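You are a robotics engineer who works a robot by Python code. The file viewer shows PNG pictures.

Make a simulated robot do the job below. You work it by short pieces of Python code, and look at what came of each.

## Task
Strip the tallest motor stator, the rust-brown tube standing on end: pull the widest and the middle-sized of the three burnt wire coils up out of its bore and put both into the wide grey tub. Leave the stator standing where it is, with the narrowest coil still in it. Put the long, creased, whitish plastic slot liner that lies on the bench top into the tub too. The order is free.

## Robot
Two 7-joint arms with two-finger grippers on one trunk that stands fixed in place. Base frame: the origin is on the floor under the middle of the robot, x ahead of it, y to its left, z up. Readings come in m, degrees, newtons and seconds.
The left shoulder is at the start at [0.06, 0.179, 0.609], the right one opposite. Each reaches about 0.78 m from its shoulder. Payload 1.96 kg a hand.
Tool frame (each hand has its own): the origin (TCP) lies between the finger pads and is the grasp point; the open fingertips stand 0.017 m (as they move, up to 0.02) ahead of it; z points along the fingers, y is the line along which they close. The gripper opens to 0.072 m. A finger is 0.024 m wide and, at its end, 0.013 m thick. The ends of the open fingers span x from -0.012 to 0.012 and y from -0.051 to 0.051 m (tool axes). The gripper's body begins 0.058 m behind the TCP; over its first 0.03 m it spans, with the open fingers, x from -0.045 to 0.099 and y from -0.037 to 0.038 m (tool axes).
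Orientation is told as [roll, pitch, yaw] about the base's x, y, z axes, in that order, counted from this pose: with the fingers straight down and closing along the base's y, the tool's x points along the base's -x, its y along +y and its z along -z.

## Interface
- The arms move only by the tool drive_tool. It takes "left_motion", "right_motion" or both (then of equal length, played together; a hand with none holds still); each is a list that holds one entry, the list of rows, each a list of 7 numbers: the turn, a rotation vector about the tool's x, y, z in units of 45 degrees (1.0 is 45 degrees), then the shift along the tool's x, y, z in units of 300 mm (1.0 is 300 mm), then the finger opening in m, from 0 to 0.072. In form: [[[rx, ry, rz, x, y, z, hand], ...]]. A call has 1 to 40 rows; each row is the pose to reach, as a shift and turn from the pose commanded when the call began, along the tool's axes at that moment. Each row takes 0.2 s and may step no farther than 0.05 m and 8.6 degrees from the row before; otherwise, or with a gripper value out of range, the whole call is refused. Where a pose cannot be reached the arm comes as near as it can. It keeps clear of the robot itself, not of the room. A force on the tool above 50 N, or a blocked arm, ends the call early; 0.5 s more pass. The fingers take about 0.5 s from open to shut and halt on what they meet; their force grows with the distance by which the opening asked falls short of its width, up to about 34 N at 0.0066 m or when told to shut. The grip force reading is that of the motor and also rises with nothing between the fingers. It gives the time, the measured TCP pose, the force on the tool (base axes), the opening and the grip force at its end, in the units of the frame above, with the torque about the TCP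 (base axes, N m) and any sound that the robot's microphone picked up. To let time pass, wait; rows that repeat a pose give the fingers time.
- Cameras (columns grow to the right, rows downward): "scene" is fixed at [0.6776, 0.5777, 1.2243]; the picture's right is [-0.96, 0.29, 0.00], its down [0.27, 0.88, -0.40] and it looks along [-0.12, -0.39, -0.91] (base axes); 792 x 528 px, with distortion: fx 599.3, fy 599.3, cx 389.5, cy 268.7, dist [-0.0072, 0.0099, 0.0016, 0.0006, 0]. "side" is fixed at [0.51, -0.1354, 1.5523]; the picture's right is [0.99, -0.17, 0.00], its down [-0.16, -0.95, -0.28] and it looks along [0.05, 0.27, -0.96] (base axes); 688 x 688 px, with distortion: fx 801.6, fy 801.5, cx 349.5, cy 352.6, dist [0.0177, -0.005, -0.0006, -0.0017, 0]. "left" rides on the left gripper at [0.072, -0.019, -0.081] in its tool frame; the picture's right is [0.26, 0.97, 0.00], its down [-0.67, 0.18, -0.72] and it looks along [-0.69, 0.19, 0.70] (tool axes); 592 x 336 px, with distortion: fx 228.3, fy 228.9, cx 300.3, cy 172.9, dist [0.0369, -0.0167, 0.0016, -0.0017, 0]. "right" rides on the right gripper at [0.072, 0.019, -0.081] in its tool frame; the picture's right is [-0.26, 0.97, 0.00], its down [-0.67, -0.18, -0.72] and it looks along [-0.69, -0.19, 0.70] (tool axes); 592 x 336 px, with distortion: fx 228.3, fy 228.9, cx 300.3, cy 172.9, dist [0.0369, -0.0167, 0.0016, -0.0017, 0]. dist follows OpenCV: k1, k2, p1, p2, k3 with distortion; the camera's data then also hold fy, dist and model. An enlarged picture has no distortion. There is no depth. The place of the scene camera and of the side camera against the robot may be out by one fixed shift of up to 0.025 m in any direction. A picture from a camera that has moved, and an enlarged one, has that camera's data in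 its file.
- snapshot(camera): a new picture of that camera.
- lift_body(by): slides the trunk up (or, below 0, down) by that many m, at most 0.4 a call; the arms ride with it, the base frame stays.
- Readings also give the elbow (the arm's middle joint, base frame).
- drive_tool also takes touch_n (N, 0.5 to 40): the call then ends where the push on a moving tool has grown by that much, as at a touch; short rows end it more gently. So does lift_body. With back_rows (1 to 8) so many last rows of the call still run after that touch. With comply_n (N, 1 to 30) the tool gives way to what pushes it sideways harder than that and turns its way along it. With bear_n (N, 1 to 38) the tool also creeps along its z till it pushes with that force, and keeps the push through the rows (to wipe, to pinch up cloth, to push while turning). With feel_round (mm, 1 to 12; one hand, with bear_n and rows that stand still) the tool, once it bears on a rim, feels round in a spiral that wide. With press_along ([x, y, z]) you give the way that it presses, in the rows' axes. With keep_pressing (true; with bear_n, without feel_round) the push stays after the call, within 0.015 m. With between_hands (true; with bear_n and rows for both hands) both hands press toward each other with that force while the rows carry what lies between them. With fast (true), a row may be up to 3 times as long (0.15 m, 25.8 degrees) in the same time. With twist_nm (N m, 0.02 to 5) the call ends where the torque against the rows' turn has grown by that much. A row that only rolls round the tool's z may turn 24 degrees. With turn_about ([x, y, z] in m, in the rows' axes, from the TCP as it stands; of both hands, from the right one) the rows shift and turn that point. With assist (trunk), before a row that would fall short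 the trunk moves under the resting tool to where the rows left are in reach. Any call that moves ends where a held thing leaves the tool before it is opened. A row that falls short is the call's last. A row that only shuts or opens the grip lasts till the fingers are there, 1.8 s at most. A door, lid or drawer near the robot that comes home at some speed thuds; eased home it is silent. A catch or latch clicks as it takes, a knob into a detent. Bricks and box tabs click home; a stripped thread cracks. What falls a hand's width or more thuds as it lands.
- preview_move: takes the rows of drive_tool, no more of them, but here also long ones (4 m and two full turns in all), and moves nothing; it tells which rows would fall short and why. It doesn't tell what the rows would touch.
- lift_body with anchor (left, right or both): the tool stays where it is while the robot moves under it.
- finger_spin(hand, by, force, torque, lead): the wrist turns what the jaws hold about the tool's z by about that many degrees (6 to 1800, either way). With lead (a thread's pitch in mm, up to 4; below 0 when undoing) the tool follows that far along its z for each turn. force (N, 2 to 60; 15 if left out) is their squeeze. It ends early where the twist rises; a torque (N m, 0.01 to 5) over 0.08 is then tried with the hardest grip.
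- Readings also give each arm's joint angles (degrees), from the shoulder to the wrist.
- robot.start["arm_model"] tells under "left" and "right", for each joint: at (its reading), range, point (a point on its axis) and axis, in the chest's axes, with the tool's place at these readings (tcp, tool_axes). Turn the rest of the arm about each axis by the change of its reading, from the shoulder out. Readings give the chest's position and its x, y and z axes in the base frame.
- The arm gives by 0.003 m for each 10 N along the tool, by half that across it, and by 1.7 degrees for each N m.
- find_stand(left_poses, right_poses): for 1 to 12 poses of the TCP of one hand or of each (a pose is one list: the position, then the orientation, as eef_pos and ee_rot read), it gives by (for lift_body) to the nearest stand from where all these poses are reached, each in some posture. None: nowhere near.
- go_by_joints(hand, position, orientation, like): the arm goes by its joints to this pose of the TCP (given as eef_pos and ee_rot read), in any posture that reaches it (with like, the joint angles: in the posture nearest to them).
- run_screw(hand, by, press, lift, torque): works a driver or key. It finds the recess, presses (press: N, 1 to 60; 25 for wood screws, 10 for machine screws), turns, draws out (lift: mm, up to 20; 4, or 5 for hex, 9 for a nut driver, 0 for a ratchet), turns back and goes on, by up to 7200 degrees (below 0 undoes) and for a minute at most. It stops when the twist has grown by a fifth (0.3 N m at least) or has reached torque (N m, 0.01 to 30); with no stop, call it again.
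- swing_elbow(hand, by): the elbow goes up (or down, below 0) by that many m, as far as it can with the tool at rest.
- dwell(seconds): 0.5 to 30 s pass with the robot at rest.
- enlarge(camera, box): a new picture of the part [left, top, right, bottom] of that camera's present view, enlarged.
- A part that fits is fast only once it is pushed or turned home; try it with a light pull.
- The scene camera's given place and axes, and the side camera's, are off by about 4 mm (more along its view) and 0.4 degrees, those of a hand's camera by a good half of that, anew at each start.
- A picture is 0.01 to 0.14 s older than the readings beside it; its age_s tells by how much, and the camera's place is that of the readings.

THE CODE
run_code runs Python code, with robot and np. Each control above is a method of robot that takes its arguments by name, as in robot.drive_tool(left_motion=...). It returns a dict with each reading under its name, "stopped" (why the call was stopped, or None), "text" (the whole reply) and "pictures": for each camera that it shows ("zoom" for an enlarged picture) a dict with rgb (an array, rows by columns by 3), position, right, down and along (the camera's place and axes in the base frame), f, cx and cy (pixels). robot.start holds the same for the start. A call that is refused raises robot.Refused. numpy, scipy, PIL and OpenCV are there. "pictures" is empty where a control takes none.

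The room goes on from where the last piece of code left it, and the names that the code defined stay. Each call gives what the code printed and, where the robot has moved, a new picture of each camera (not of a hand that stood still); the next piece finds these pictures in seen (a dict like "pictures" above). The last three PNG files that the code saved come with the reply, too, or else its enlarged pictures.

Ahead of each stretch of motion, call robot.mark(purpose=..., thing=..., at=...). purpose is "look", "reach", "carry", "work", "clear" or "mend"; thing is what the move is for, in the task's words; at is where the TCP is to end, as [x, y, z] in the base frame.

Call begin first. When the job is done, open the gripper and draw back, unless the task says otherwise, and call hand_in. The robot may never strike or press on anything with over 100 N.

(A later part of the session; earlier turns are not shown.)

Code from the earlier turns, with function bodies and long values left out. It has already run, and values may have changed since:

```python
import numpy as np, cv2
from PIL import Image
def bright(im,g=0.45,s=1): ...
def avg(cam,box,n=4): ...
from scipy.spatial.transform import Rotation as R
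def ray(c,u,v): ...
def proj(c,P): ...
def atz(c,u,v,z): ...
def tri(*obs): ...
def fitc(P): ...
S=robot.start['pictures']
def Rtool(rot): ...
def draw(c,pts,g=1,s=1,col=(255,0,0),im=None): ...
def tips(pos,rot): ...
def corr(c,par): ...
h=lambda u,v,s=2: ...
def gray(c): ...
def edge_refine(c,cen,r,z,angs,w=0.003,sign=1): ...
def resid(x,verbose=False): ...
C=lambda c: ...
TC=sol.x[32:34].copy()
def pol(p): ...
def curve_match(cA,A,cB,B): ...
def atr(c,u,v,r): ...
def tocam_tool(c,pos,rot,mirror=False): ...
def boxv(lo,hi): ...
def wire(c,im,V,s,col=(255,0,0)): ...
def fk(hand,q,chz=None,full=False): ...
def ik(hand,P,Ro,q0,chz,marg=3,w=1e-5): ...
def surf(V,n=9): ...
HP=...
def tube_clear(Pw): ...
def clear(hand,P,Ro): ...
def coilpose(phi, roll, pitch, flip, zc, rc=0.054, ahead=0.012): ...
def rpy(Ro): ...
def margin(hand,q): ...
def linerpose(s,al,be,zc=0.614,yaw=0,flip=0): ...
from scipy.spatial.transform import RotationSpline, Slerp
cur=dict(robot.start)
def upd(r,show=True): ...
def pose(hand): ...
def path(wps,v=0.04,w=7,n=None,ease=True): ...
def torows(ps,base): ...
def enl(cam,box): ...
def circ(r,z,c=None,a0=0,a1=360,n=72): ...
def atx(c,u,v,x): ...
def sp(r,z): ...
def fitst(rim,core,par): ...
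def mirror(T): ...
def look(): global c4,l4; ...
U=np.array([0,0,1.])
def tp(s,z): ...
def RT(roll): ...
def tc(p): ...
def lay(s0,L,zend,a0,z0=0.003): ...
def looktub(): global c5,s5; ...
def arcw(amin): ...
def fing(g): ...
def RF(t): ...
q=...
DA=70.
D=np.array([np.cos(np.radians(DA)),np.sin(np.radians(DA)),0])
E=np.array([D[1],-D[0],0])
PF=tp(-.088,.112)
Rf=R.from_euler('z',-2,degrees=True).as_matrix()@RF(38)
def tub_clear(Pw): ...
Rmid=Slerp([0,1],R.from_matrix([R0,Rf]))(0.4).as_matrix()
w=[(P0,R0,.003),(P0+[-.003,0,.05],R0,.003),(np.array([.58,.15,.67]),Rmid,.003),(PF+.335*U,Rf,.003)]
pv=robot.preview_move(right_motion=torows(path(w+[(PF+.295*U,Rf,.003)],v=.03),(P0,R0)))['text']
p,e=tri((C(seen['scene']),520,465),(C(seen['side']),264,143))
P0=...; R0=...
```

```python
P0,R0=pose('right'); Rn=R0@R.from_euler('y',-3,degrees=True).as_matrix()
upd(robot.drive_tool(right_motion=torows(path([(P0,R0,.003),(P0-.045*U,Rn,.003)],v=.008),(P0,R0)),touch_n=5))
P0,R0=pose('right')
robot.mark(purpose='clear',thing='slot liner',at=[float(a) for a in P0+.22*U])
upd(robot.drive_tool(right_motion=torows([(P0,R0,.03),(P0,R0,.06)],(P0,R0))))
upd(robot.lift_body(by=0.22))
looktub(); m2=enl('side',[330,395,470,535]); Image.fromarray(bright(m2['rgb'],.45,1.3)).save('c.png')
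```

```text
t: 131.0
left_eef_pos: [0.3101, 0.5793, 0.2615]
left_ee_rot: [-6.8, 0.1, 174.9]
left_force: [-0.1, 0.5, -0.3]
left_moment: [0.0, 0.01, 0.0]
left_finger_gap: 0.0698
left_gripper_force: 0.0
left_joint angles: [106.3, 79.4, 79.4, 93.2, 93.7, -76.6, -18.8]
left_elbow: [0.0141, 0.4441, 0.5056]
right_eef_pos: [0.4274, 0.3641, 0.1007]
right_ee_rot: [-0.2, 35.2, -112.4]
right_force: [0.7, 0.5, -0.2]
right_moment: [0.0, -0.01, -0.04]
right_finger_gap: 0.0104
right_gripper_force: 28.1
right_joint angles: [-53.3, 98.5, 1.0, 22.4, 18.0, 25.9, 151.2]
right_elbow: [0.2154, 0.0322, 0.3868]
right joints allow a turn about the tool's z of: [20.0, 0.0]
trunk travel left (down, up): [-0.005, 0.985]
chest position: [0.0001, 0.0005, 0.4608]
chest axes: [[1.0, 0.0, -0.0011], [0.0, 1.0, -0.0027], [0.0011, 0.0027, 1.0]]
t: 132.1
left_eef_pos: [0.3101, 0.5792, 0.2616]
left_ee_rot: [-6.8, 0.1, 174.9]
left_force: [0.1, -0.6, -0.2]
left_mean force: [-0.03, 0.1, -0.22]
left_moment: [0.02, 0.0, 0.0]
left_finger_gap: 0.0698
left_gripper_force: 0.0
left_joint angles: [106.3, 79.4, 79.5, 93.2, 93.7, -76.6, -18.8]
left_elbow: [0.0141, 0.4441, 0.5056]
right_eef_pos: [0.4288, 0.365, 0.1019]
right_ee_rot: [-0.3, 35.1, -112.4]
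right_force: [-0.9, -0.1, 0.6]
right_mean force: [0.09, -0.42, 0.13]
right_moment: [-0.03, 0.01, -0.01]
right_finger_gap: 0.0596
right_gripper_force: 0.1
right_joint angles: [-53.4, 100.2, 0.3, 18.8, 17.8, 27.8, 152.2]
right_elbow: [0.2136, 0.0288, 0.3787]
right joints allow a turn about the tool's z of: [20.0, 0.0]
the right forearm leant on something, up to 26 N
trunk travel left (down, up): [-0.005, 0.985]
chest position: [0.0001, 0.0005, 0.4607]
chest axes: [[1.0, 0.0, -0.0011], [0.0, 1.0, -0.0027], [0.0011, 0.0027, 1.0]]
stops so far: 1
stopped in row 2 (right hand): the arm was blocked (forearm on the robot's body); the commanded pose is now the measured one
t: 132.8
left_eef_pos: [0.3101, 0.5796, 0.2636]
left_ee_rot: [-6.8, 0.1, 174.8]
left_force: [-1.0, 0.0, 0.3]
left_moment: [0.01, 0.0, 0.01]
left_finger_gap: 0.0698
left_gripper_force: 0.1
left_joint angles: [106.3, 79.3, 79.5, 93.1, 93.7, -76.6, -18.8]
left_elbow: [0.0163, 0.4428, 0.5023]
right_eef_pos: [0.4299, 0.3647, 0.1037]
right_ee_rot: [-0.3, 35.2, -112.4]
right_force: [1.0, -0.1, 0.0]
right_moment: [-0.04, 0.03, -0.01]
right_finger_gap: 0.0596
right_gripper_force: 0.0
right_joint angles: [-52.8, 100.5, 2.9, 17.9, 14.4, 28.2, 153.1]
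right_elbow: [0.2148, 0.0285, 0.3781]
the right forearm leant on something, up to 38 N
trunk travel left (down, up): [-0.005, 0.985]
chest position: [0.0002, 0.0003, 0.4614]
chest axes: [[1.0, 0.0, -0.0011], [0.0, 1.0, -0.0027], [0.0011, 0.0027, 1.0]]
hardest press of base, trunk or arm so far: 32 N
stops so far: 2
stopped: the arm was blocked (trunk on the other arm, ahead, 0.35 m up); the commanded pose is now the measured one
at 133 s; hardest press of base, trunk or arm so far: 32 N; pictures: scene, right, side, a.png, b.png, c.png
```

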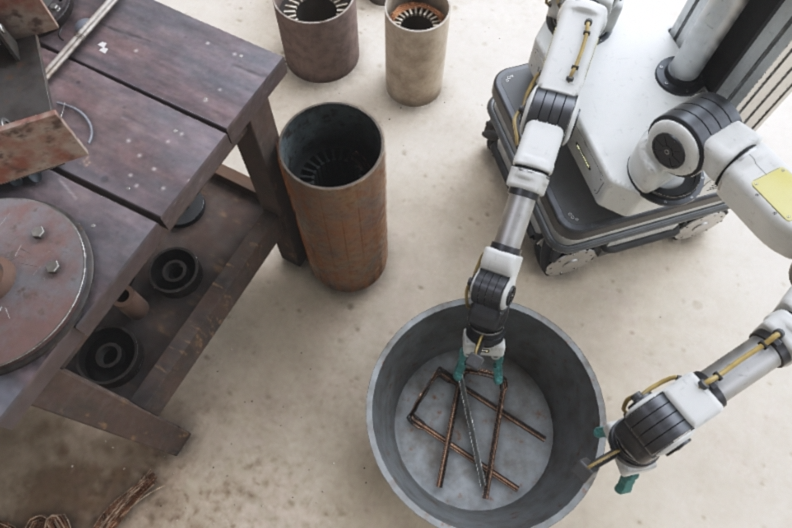

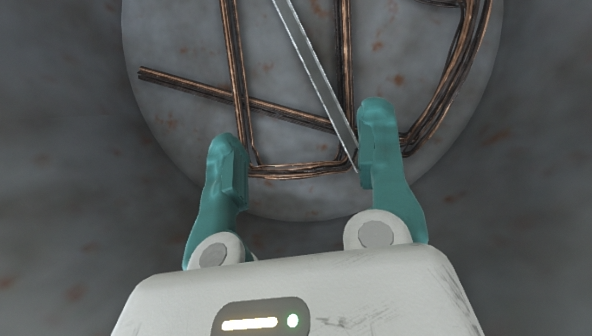

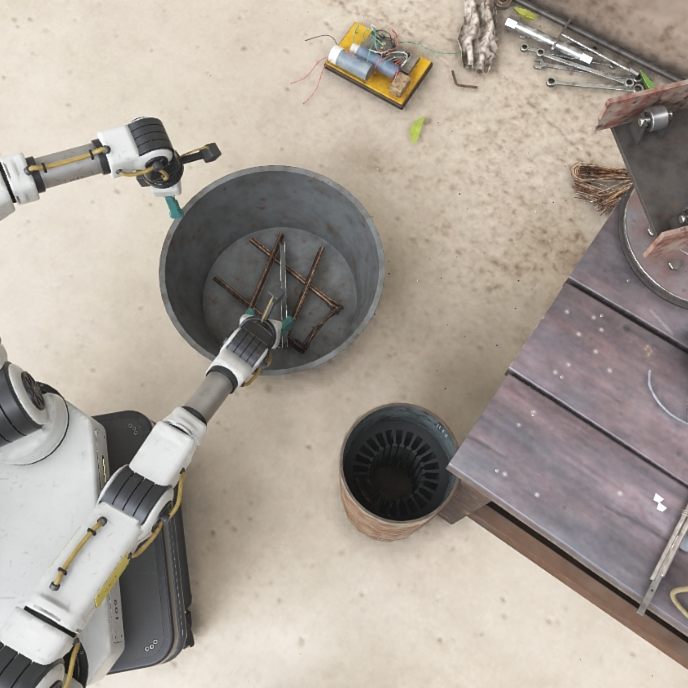

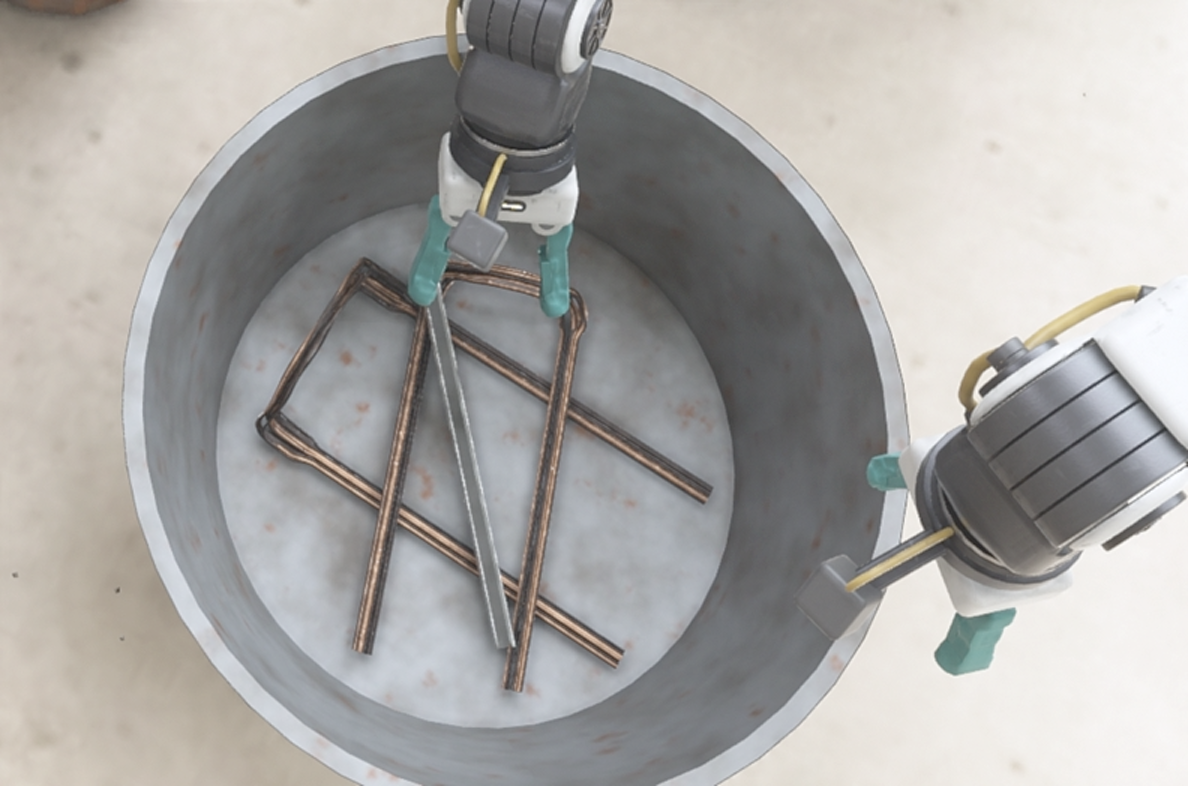

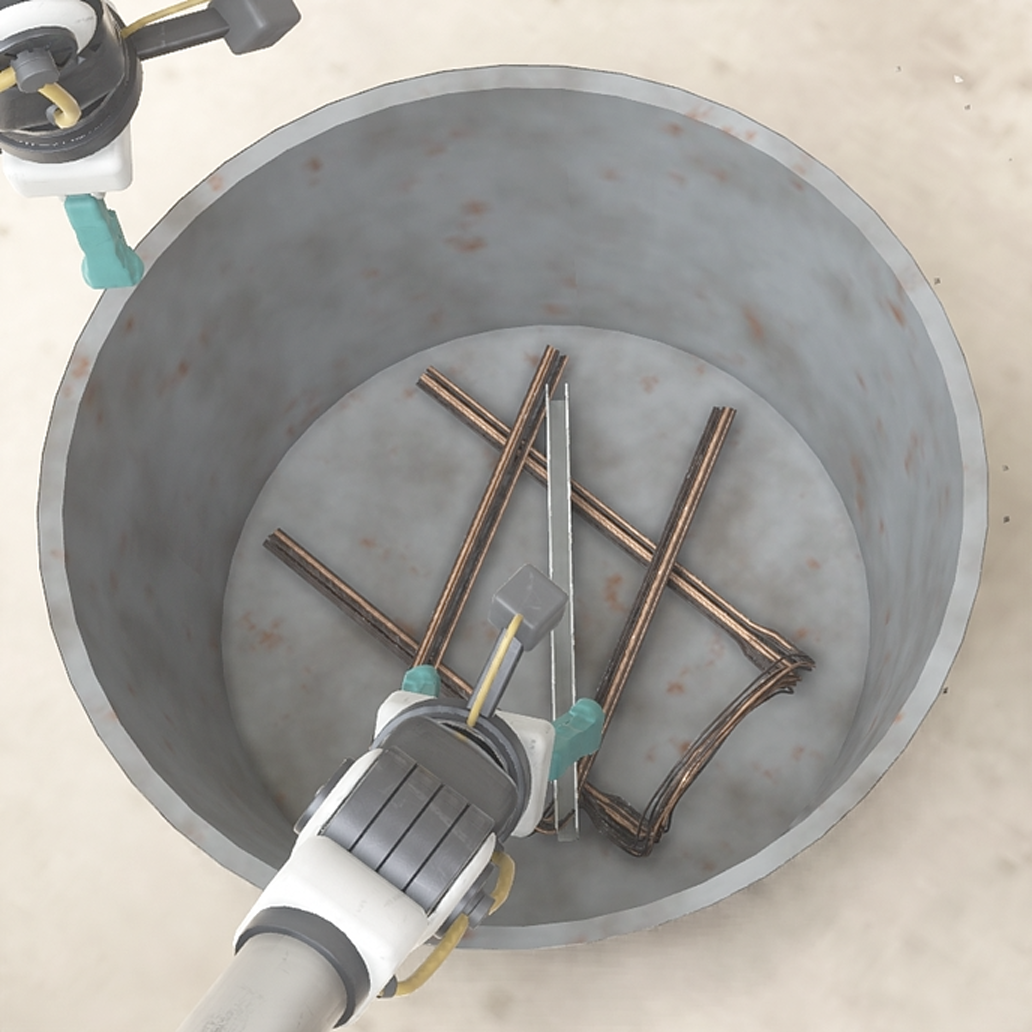

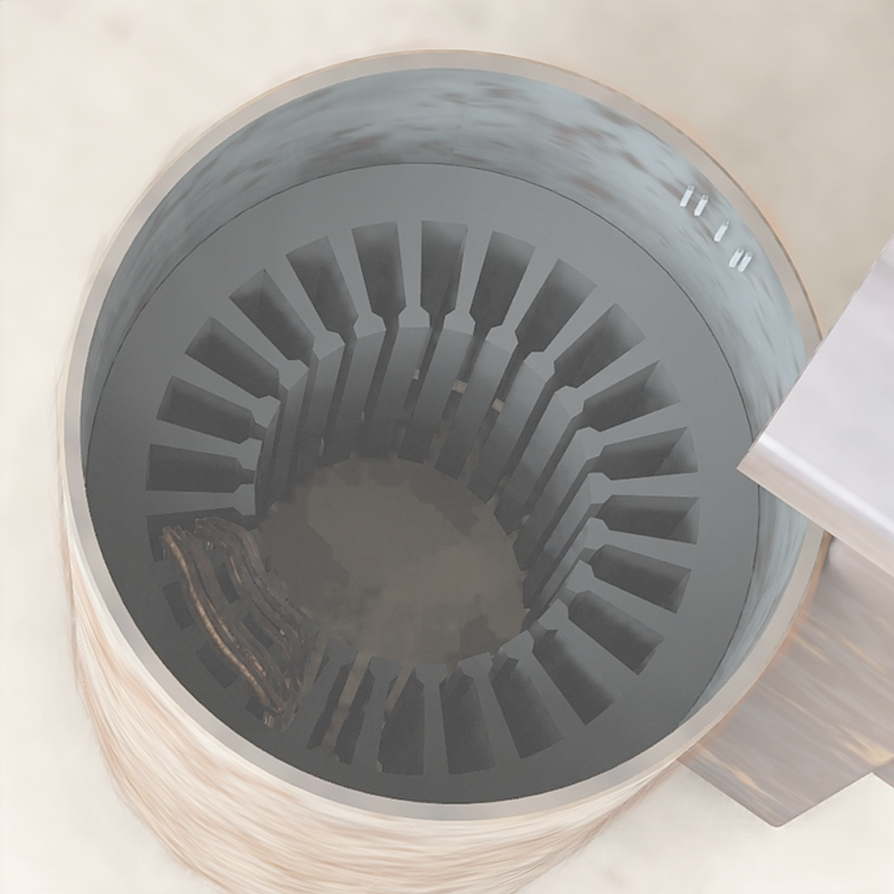

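```python
P0,R0=pose('right'); Rn=R0@R.from_euler('y',3,degrees=True).as_matrix()
end=P0+.22*U+.07*E-.03*D
ps=path([(P0,R0,.06),(P0+.06*U+.015*E,Rn,.06),(end,Rn,.072)],v=.022,ease=False)
qq=np.array(cur['right_joint angles'])
for p,r,g in ps[:4]:
    qq,e=ik('right',p,r,qq,.461); print(np.round(qq),fk('right',qq,.461,True)[2][3],round(min(tub_clear((v*[1,-1,1])@r.T+p) for v in HP.values()),4))
rows=torows(ps,(P0,R0)); pv=robot.preview_move(right_motion=rows)['text']; print(pv)
if 'every row' in pv:
    robot.mark(purpose='mend',thing='right forearm off the trunk, clear of the tub',at=[float(a) for a in end])
    upd(robot.drive_tool(right_motion=rows)); looktub()
```

```text
[-52.  94.   5.  28.  15.  24. 150.] [0.2236 0.0315 0.4103] 0.0227
[-50.  87.   6.  36.  15.  22. 148.] [0.231  0.0307 0.4389] 0.0287
[-49.  83.   8.  42.  15.  20. 147.] [0.2363 0.0275 0.4611] 0.0385
[-48.  79.   8.  45.  15.  21. 146.] [0.2389 0.0245 0.4787] 0.0489
every row is in reach
t: 133.3
left_eef_pos: [0.3101, 0.5796, 0.2637]
left_ee_rot: [-6.8, 0.2, 174.8]
left_force: [0.3, 0.5, -0.4]
left_moment: [0.02, 0.01, -0.02]
left_finger_gap: 0.0698
left_gripper_force: 0.0
left_joint angles: [106.3, 79.3, 79.5, 93.2, 93.7, -76.6, -18.8]
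left_elbow: [0.0163, 0.4428, 0.5023]
right_eef_pos: [0.4315, 0.3646, 0.1043]
right_ee_rot: [-0.2, 35.2, -112.4]
right_force: [0.0, -0.1, 0.9]
right_moment: [-0.01, 0.01, 0.0]
right_finger_gap: 0.0596
right_gripper_force: 0.1
right_joint angles: [-52.7, 100.6, 2.8, 17.6, 14.4, 28.4, 153.1]
right_elbow: [0.2148, 0.0285, 0.3781]
right joints allow a turn about the tool's z of: [20.0, 0.0]
the right forearm leant on something, up to 40 N
trunk travel left (down, up): [-0.006, 0.984]
chest position: [0.0002, 0.0003, 0.4614]
chest axes: [[1.0, 0.0, -0.0011], [0.0, 1.0, -0.0027], [0.0011, 0.0027, 1.0]]
hardest press of base, trunk or arm so far: 37 N
stops so far: 3
stopped in row 1 (right hand): the arm was blocked (forearm on the robot's body); the commanded pose is now the measured one
at 133 s; hardest press of base, trunk or arm so far: 37 N; pictures: scene, side, a.png, b.png
```

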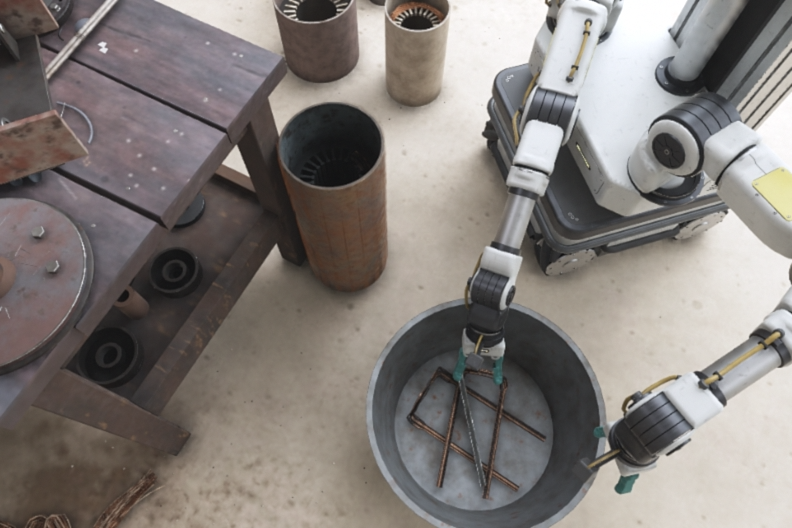

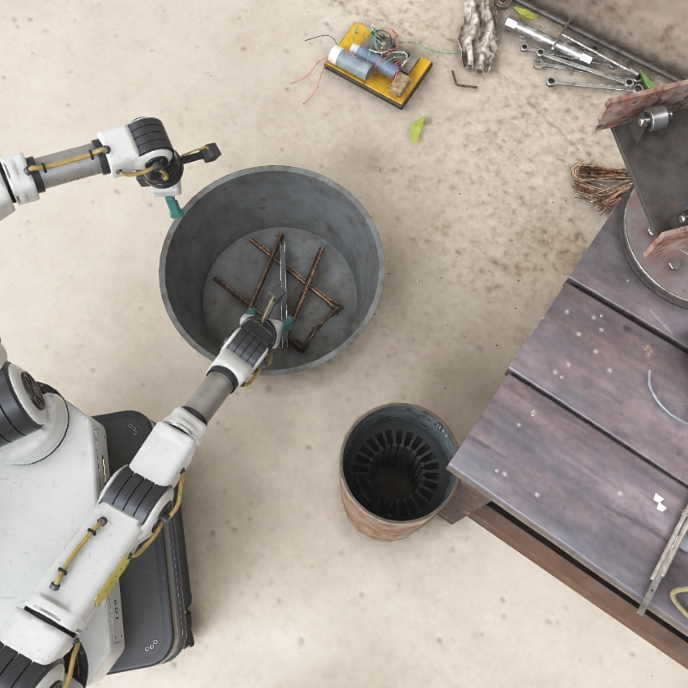

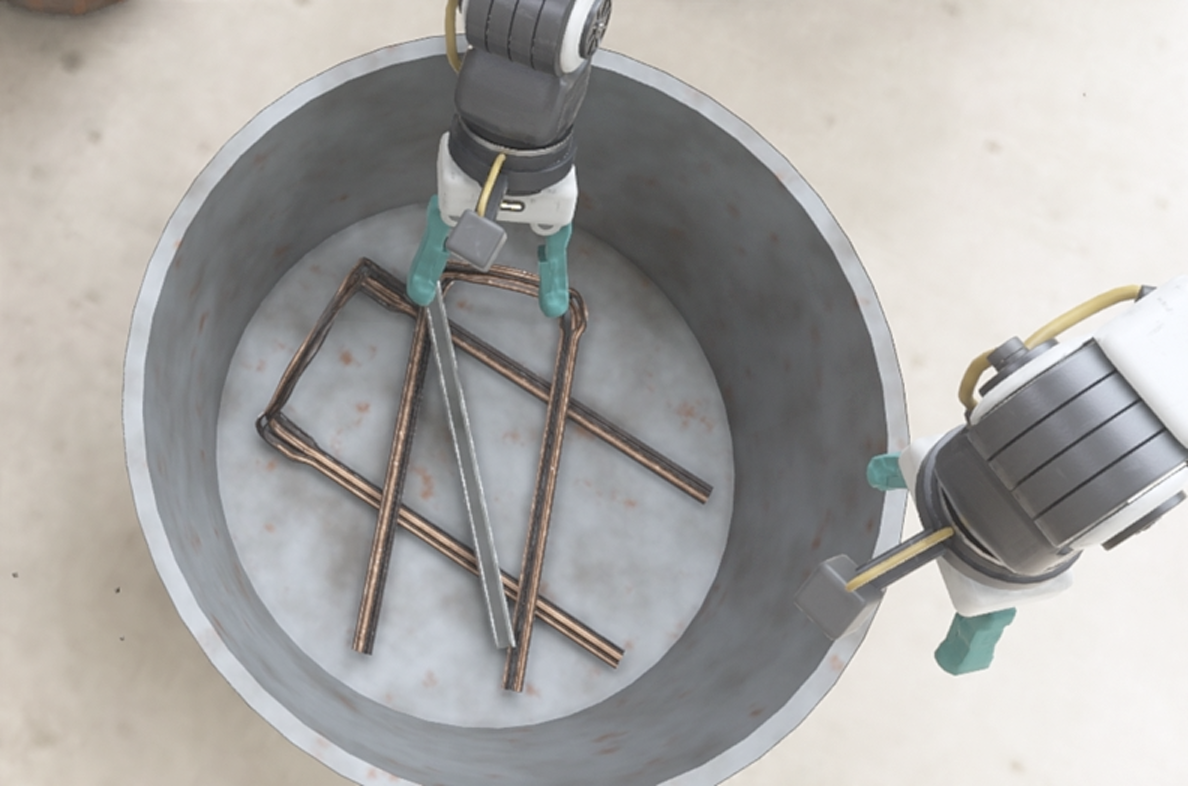

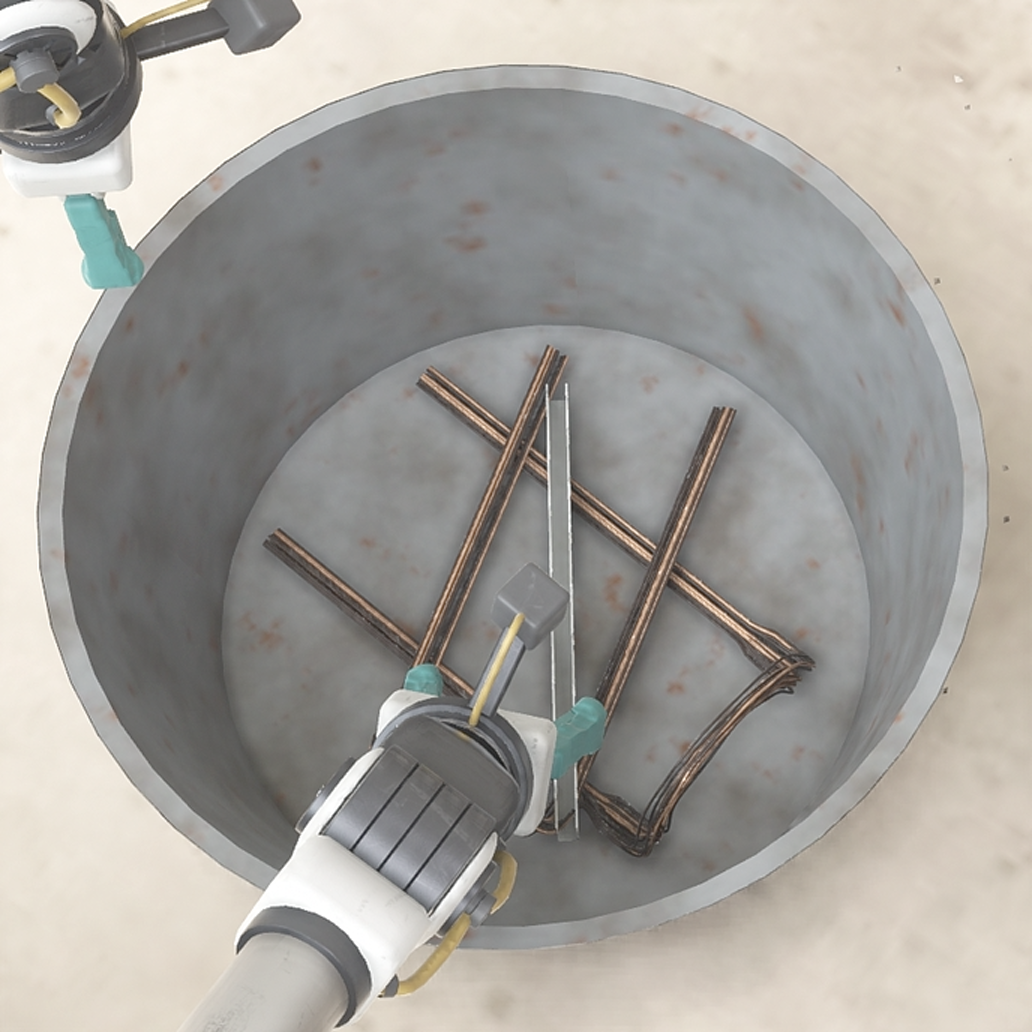

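```python
P0,R0=pose('right'); d=U+.35*E; d/=np.linalg.norm(d)
print([round(min(tub_clear((v*[1,-1,1])@R0.T+P0+k*d) for v in HP.values()),4) for k in(0,.02,.05,.1,.13)])
ps=[(P0+.008*(i+1)*d,R0,.06) for i in range(6)]
r=upd(robot.drive_tool(right_motion=torows(ps,(P0,R0)),bear_n=3,press_along=[float(a) for a in R0.T@d]))
```

```text
[np.float64(0.0185), np.float64(0.023), np.float64(0.034), np.float64(0.0605), np.float64(0.0838)]
t: 134.9
left_eef_pos: [0.31, 0.5796, 0.2638]
left_ee_rot: [-6.8, 0.1, 174.9]
left_force: [-0.9, -0.5, 0.3]
left_moment: [0.02, -0.01, -0.03]
left_finger_gap: 0.0698
left_gripper_force: 0.1
left_joint angles: [106.3, 79.3, 79.5, 93.2, 93.7, -76.6, -18.8]
left_elbow: [0.0163, 0.4428, 0.5023]
right_eef_pos: [0.4465, 0.3583, 0.1568]
right_ee_rot: [-0.3, 35.2, -112.4]
right_force: [0.4, 0.3, 0.1]
right_moment: [-0.02, 0.0, 0.01]
right_finger_gap: 0.0596
right_gripper_force: 0.0
right_joint angles: [-50.0, 85.8, 4.4, 35.8, 15.3, 25.5, 149.5]
right_elbow: [0.2343, 0.0305, 0.4445]
right joints allow a turn about the tool's z of: [30.0, -350.0]
the right forearm leant on something, up to 33 N
trunk travel left (down, up): [-0.006, 0.984]
chest position: [0.0002, 0.0003, 0.4614]
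chest axes: [[1.0, 0.0, -0.0012], [0.0, 1.0, -0.0027], [0.0012, 0.0027, 1.0]]
hardest press of base, trunk or arm so far: 37 N
stops so far: 3
at 135 s; hardest press of base, trunk or arm so far: 37 N; pictures: scene, right, side
```

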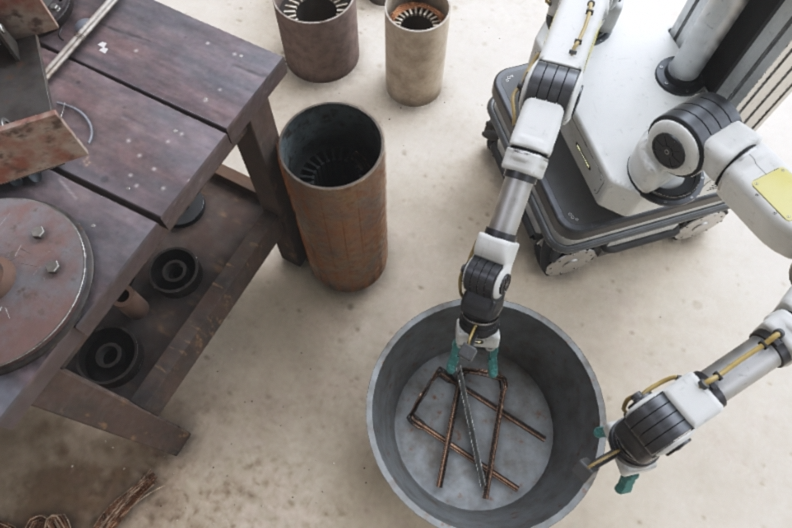

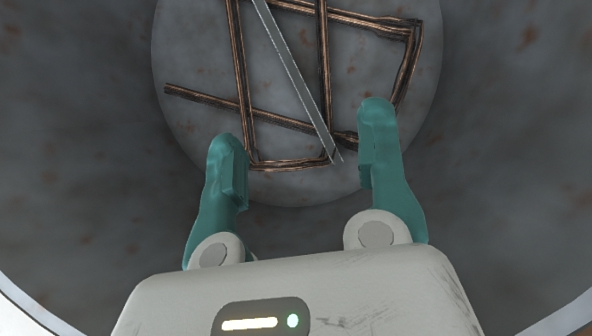

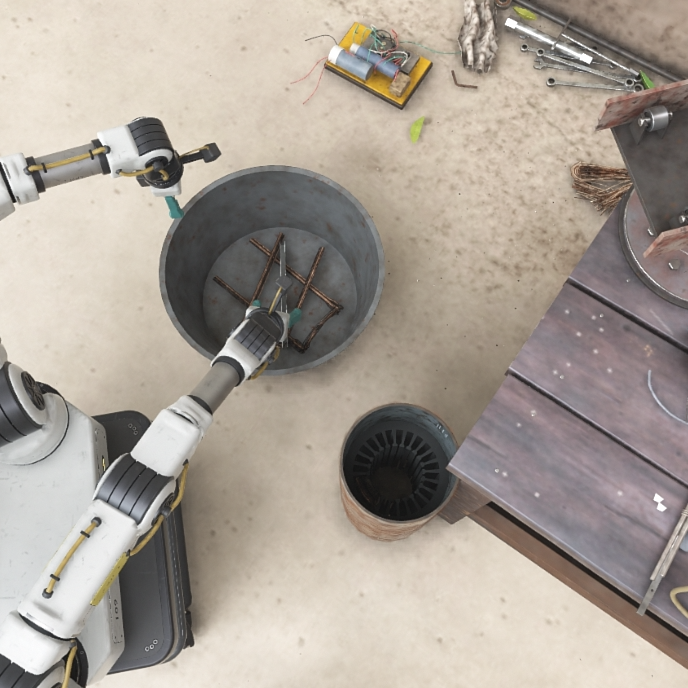

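```python
P0,R0=pose('right'); end=np.array([.45,.26,.37])
ps=path([(P0,R0,.072),(P0+.07*U,R0,.072),(end,R0,.072)],v=.03)
rows=torows(ps,(P0,R0)); pv=robot.preview_move(right_motion=rows)['text']; print(pv)
if 'every row' in pv:
    robot.mark(purpose='clear',thing='slot liner',at=[float(a) for a in end])
    upd(robot.drive_tool(right_motion=rows))
looktub(); m1=enl('scene',[285,122,387,190]); Image.fromarray(bright(m1['rgb'],.45,1.5)).save('c.png')
```

```text
every row is in reach
t: 137.6
left_eef_pos: [0.31, 0.5796, 0.2638]
left_ee_rot: [-6.8, 0.1, 174.9]
left_force: [-0.2, 0.2, -0.6]
left_moment: [-0.01, 0.0, 0.01]
left_finger_gap: 0.0698
left_gripper_force: 0.0
left_joint angles: [106.3, 79.3, 79.5, 93.1, 93.7, -76.6, -18.9]
left_elbow: [0.0163, 0.4428, 0.5023]
right_eef_pos: [0.4499, 0.2577, 0.3699]
right_ee_rot: [-0.3, 35.2, -112.5]
right_force: [0.7, 0.9, 0.4]
right_moment: [-0.01, -0.02, 0.0]
right_finger_gap: 0.0718
right_gripper_force: 0.1
right_joint angles: [-38.5, 38.7, 7.6, 81.3, 19.5, 29.2, 141.0]
right_elbow: [0.2129, -0.053, 0.65]
right joints allow a turn about the tool's z of: [50.0, -360.0]
trunk travel left (down, up): [-0.006, 0.984]
chest position: [0.0002, 0.0002, 0.4614]
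chest axes: [[1.0, 0.0, -0.0011], [0.0, 1.0, -0.0023], [0.0011, 0.0023, 1.0]]
hardest press of base, trunk or arm so far: 37 N
stops so far: 3
at 138 s; hardest press of base, trunk or arm so far: 37 N; pictures: scene, right, side, a.png, b.png, c.png
```

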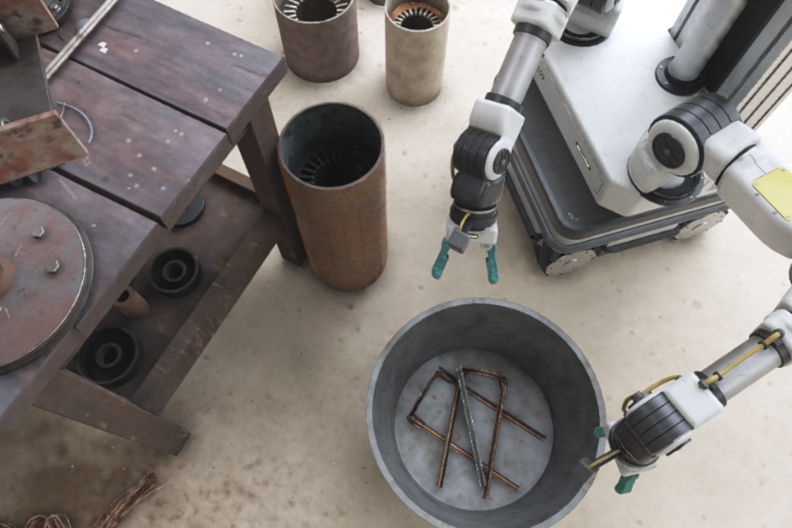

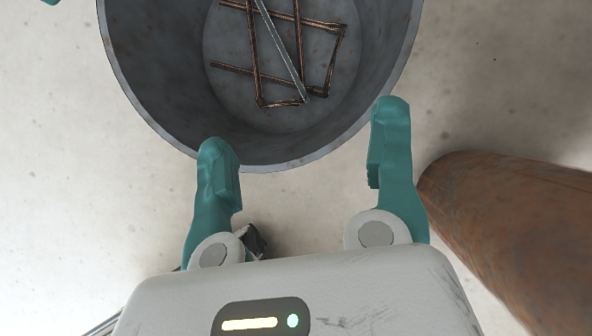

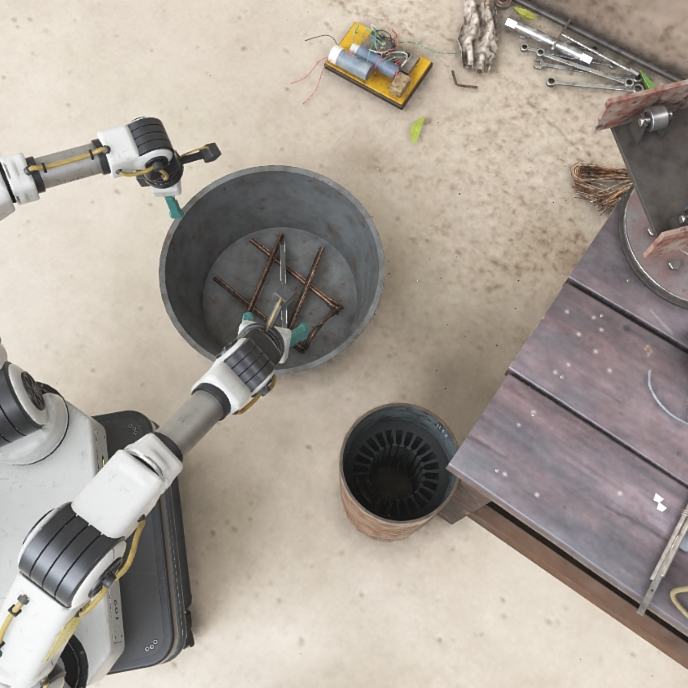

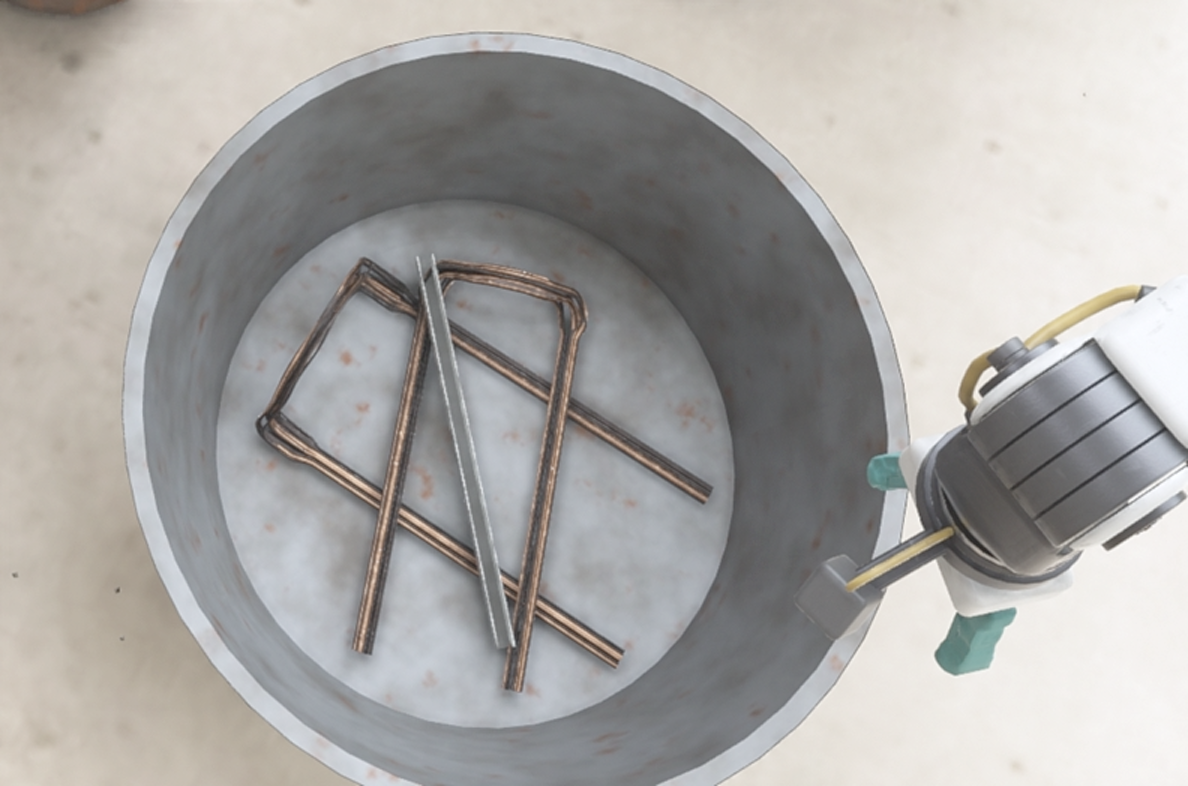

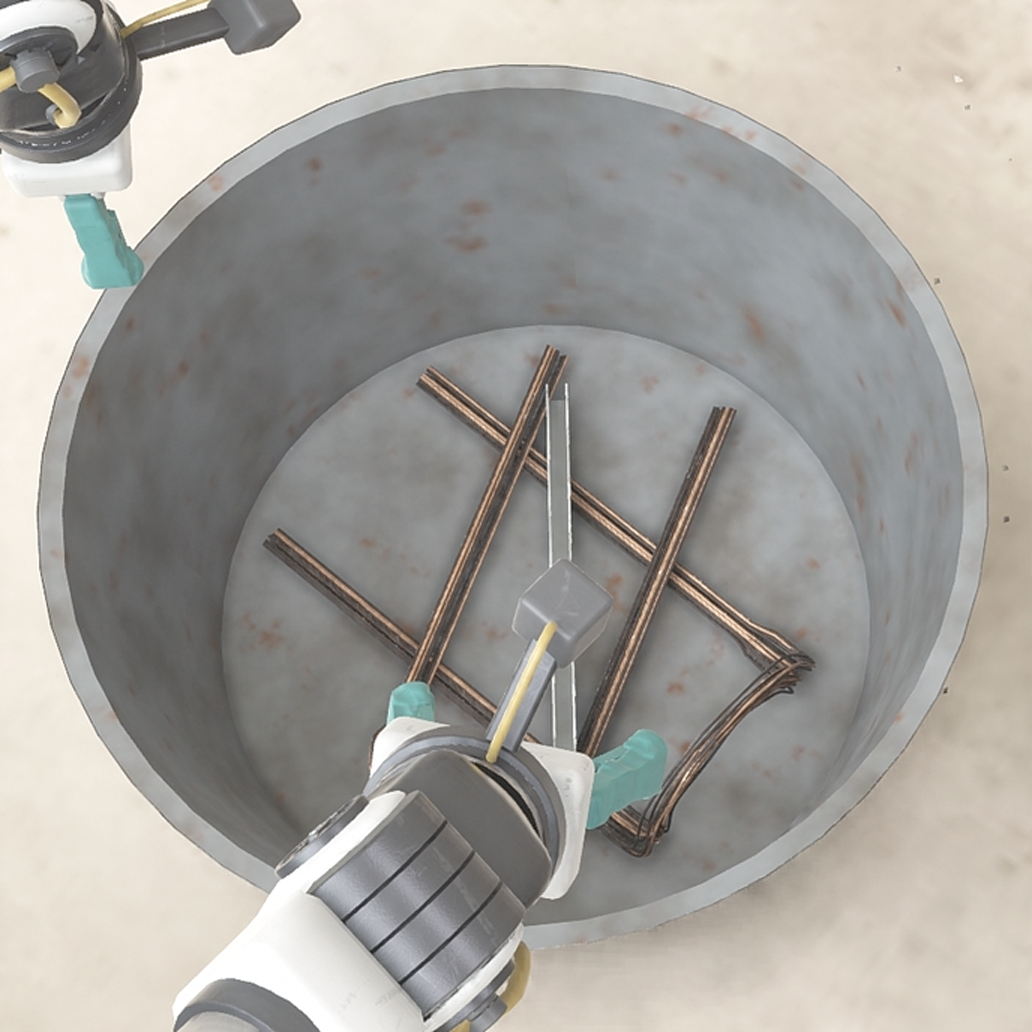

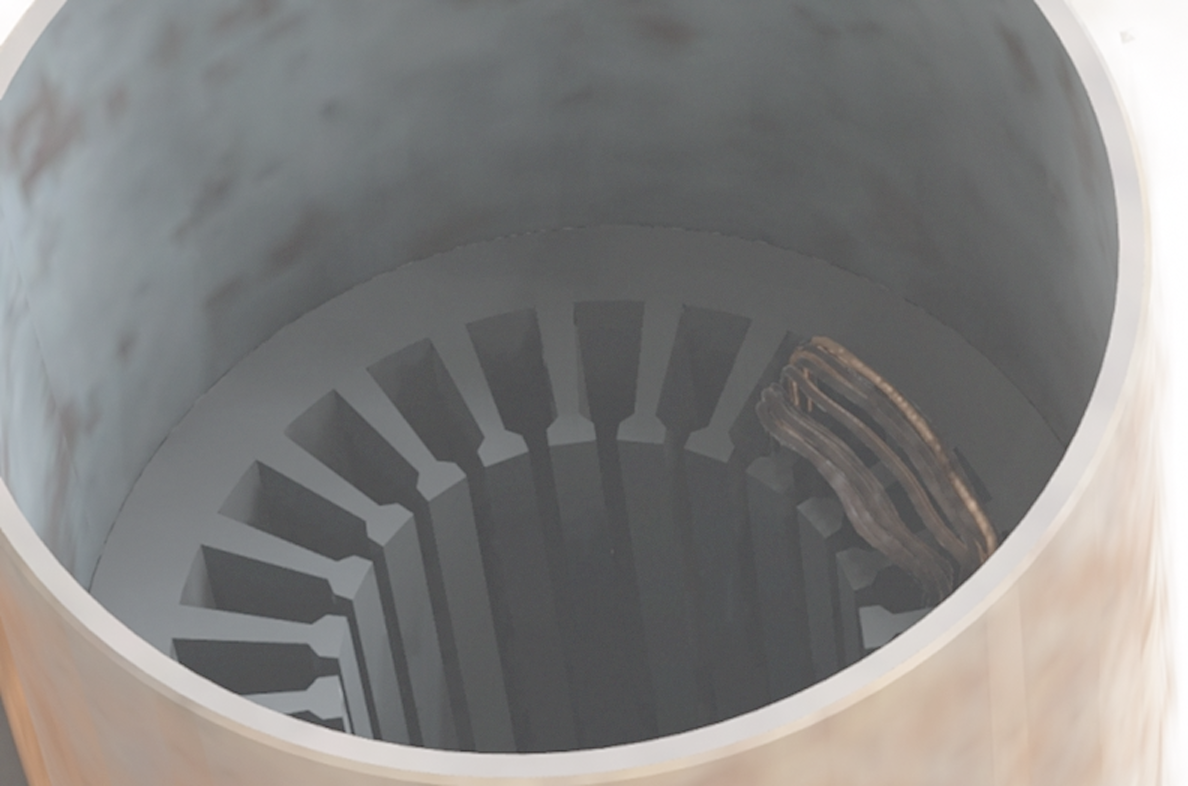

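Request:
hand_in()

```text
Handed in.
```

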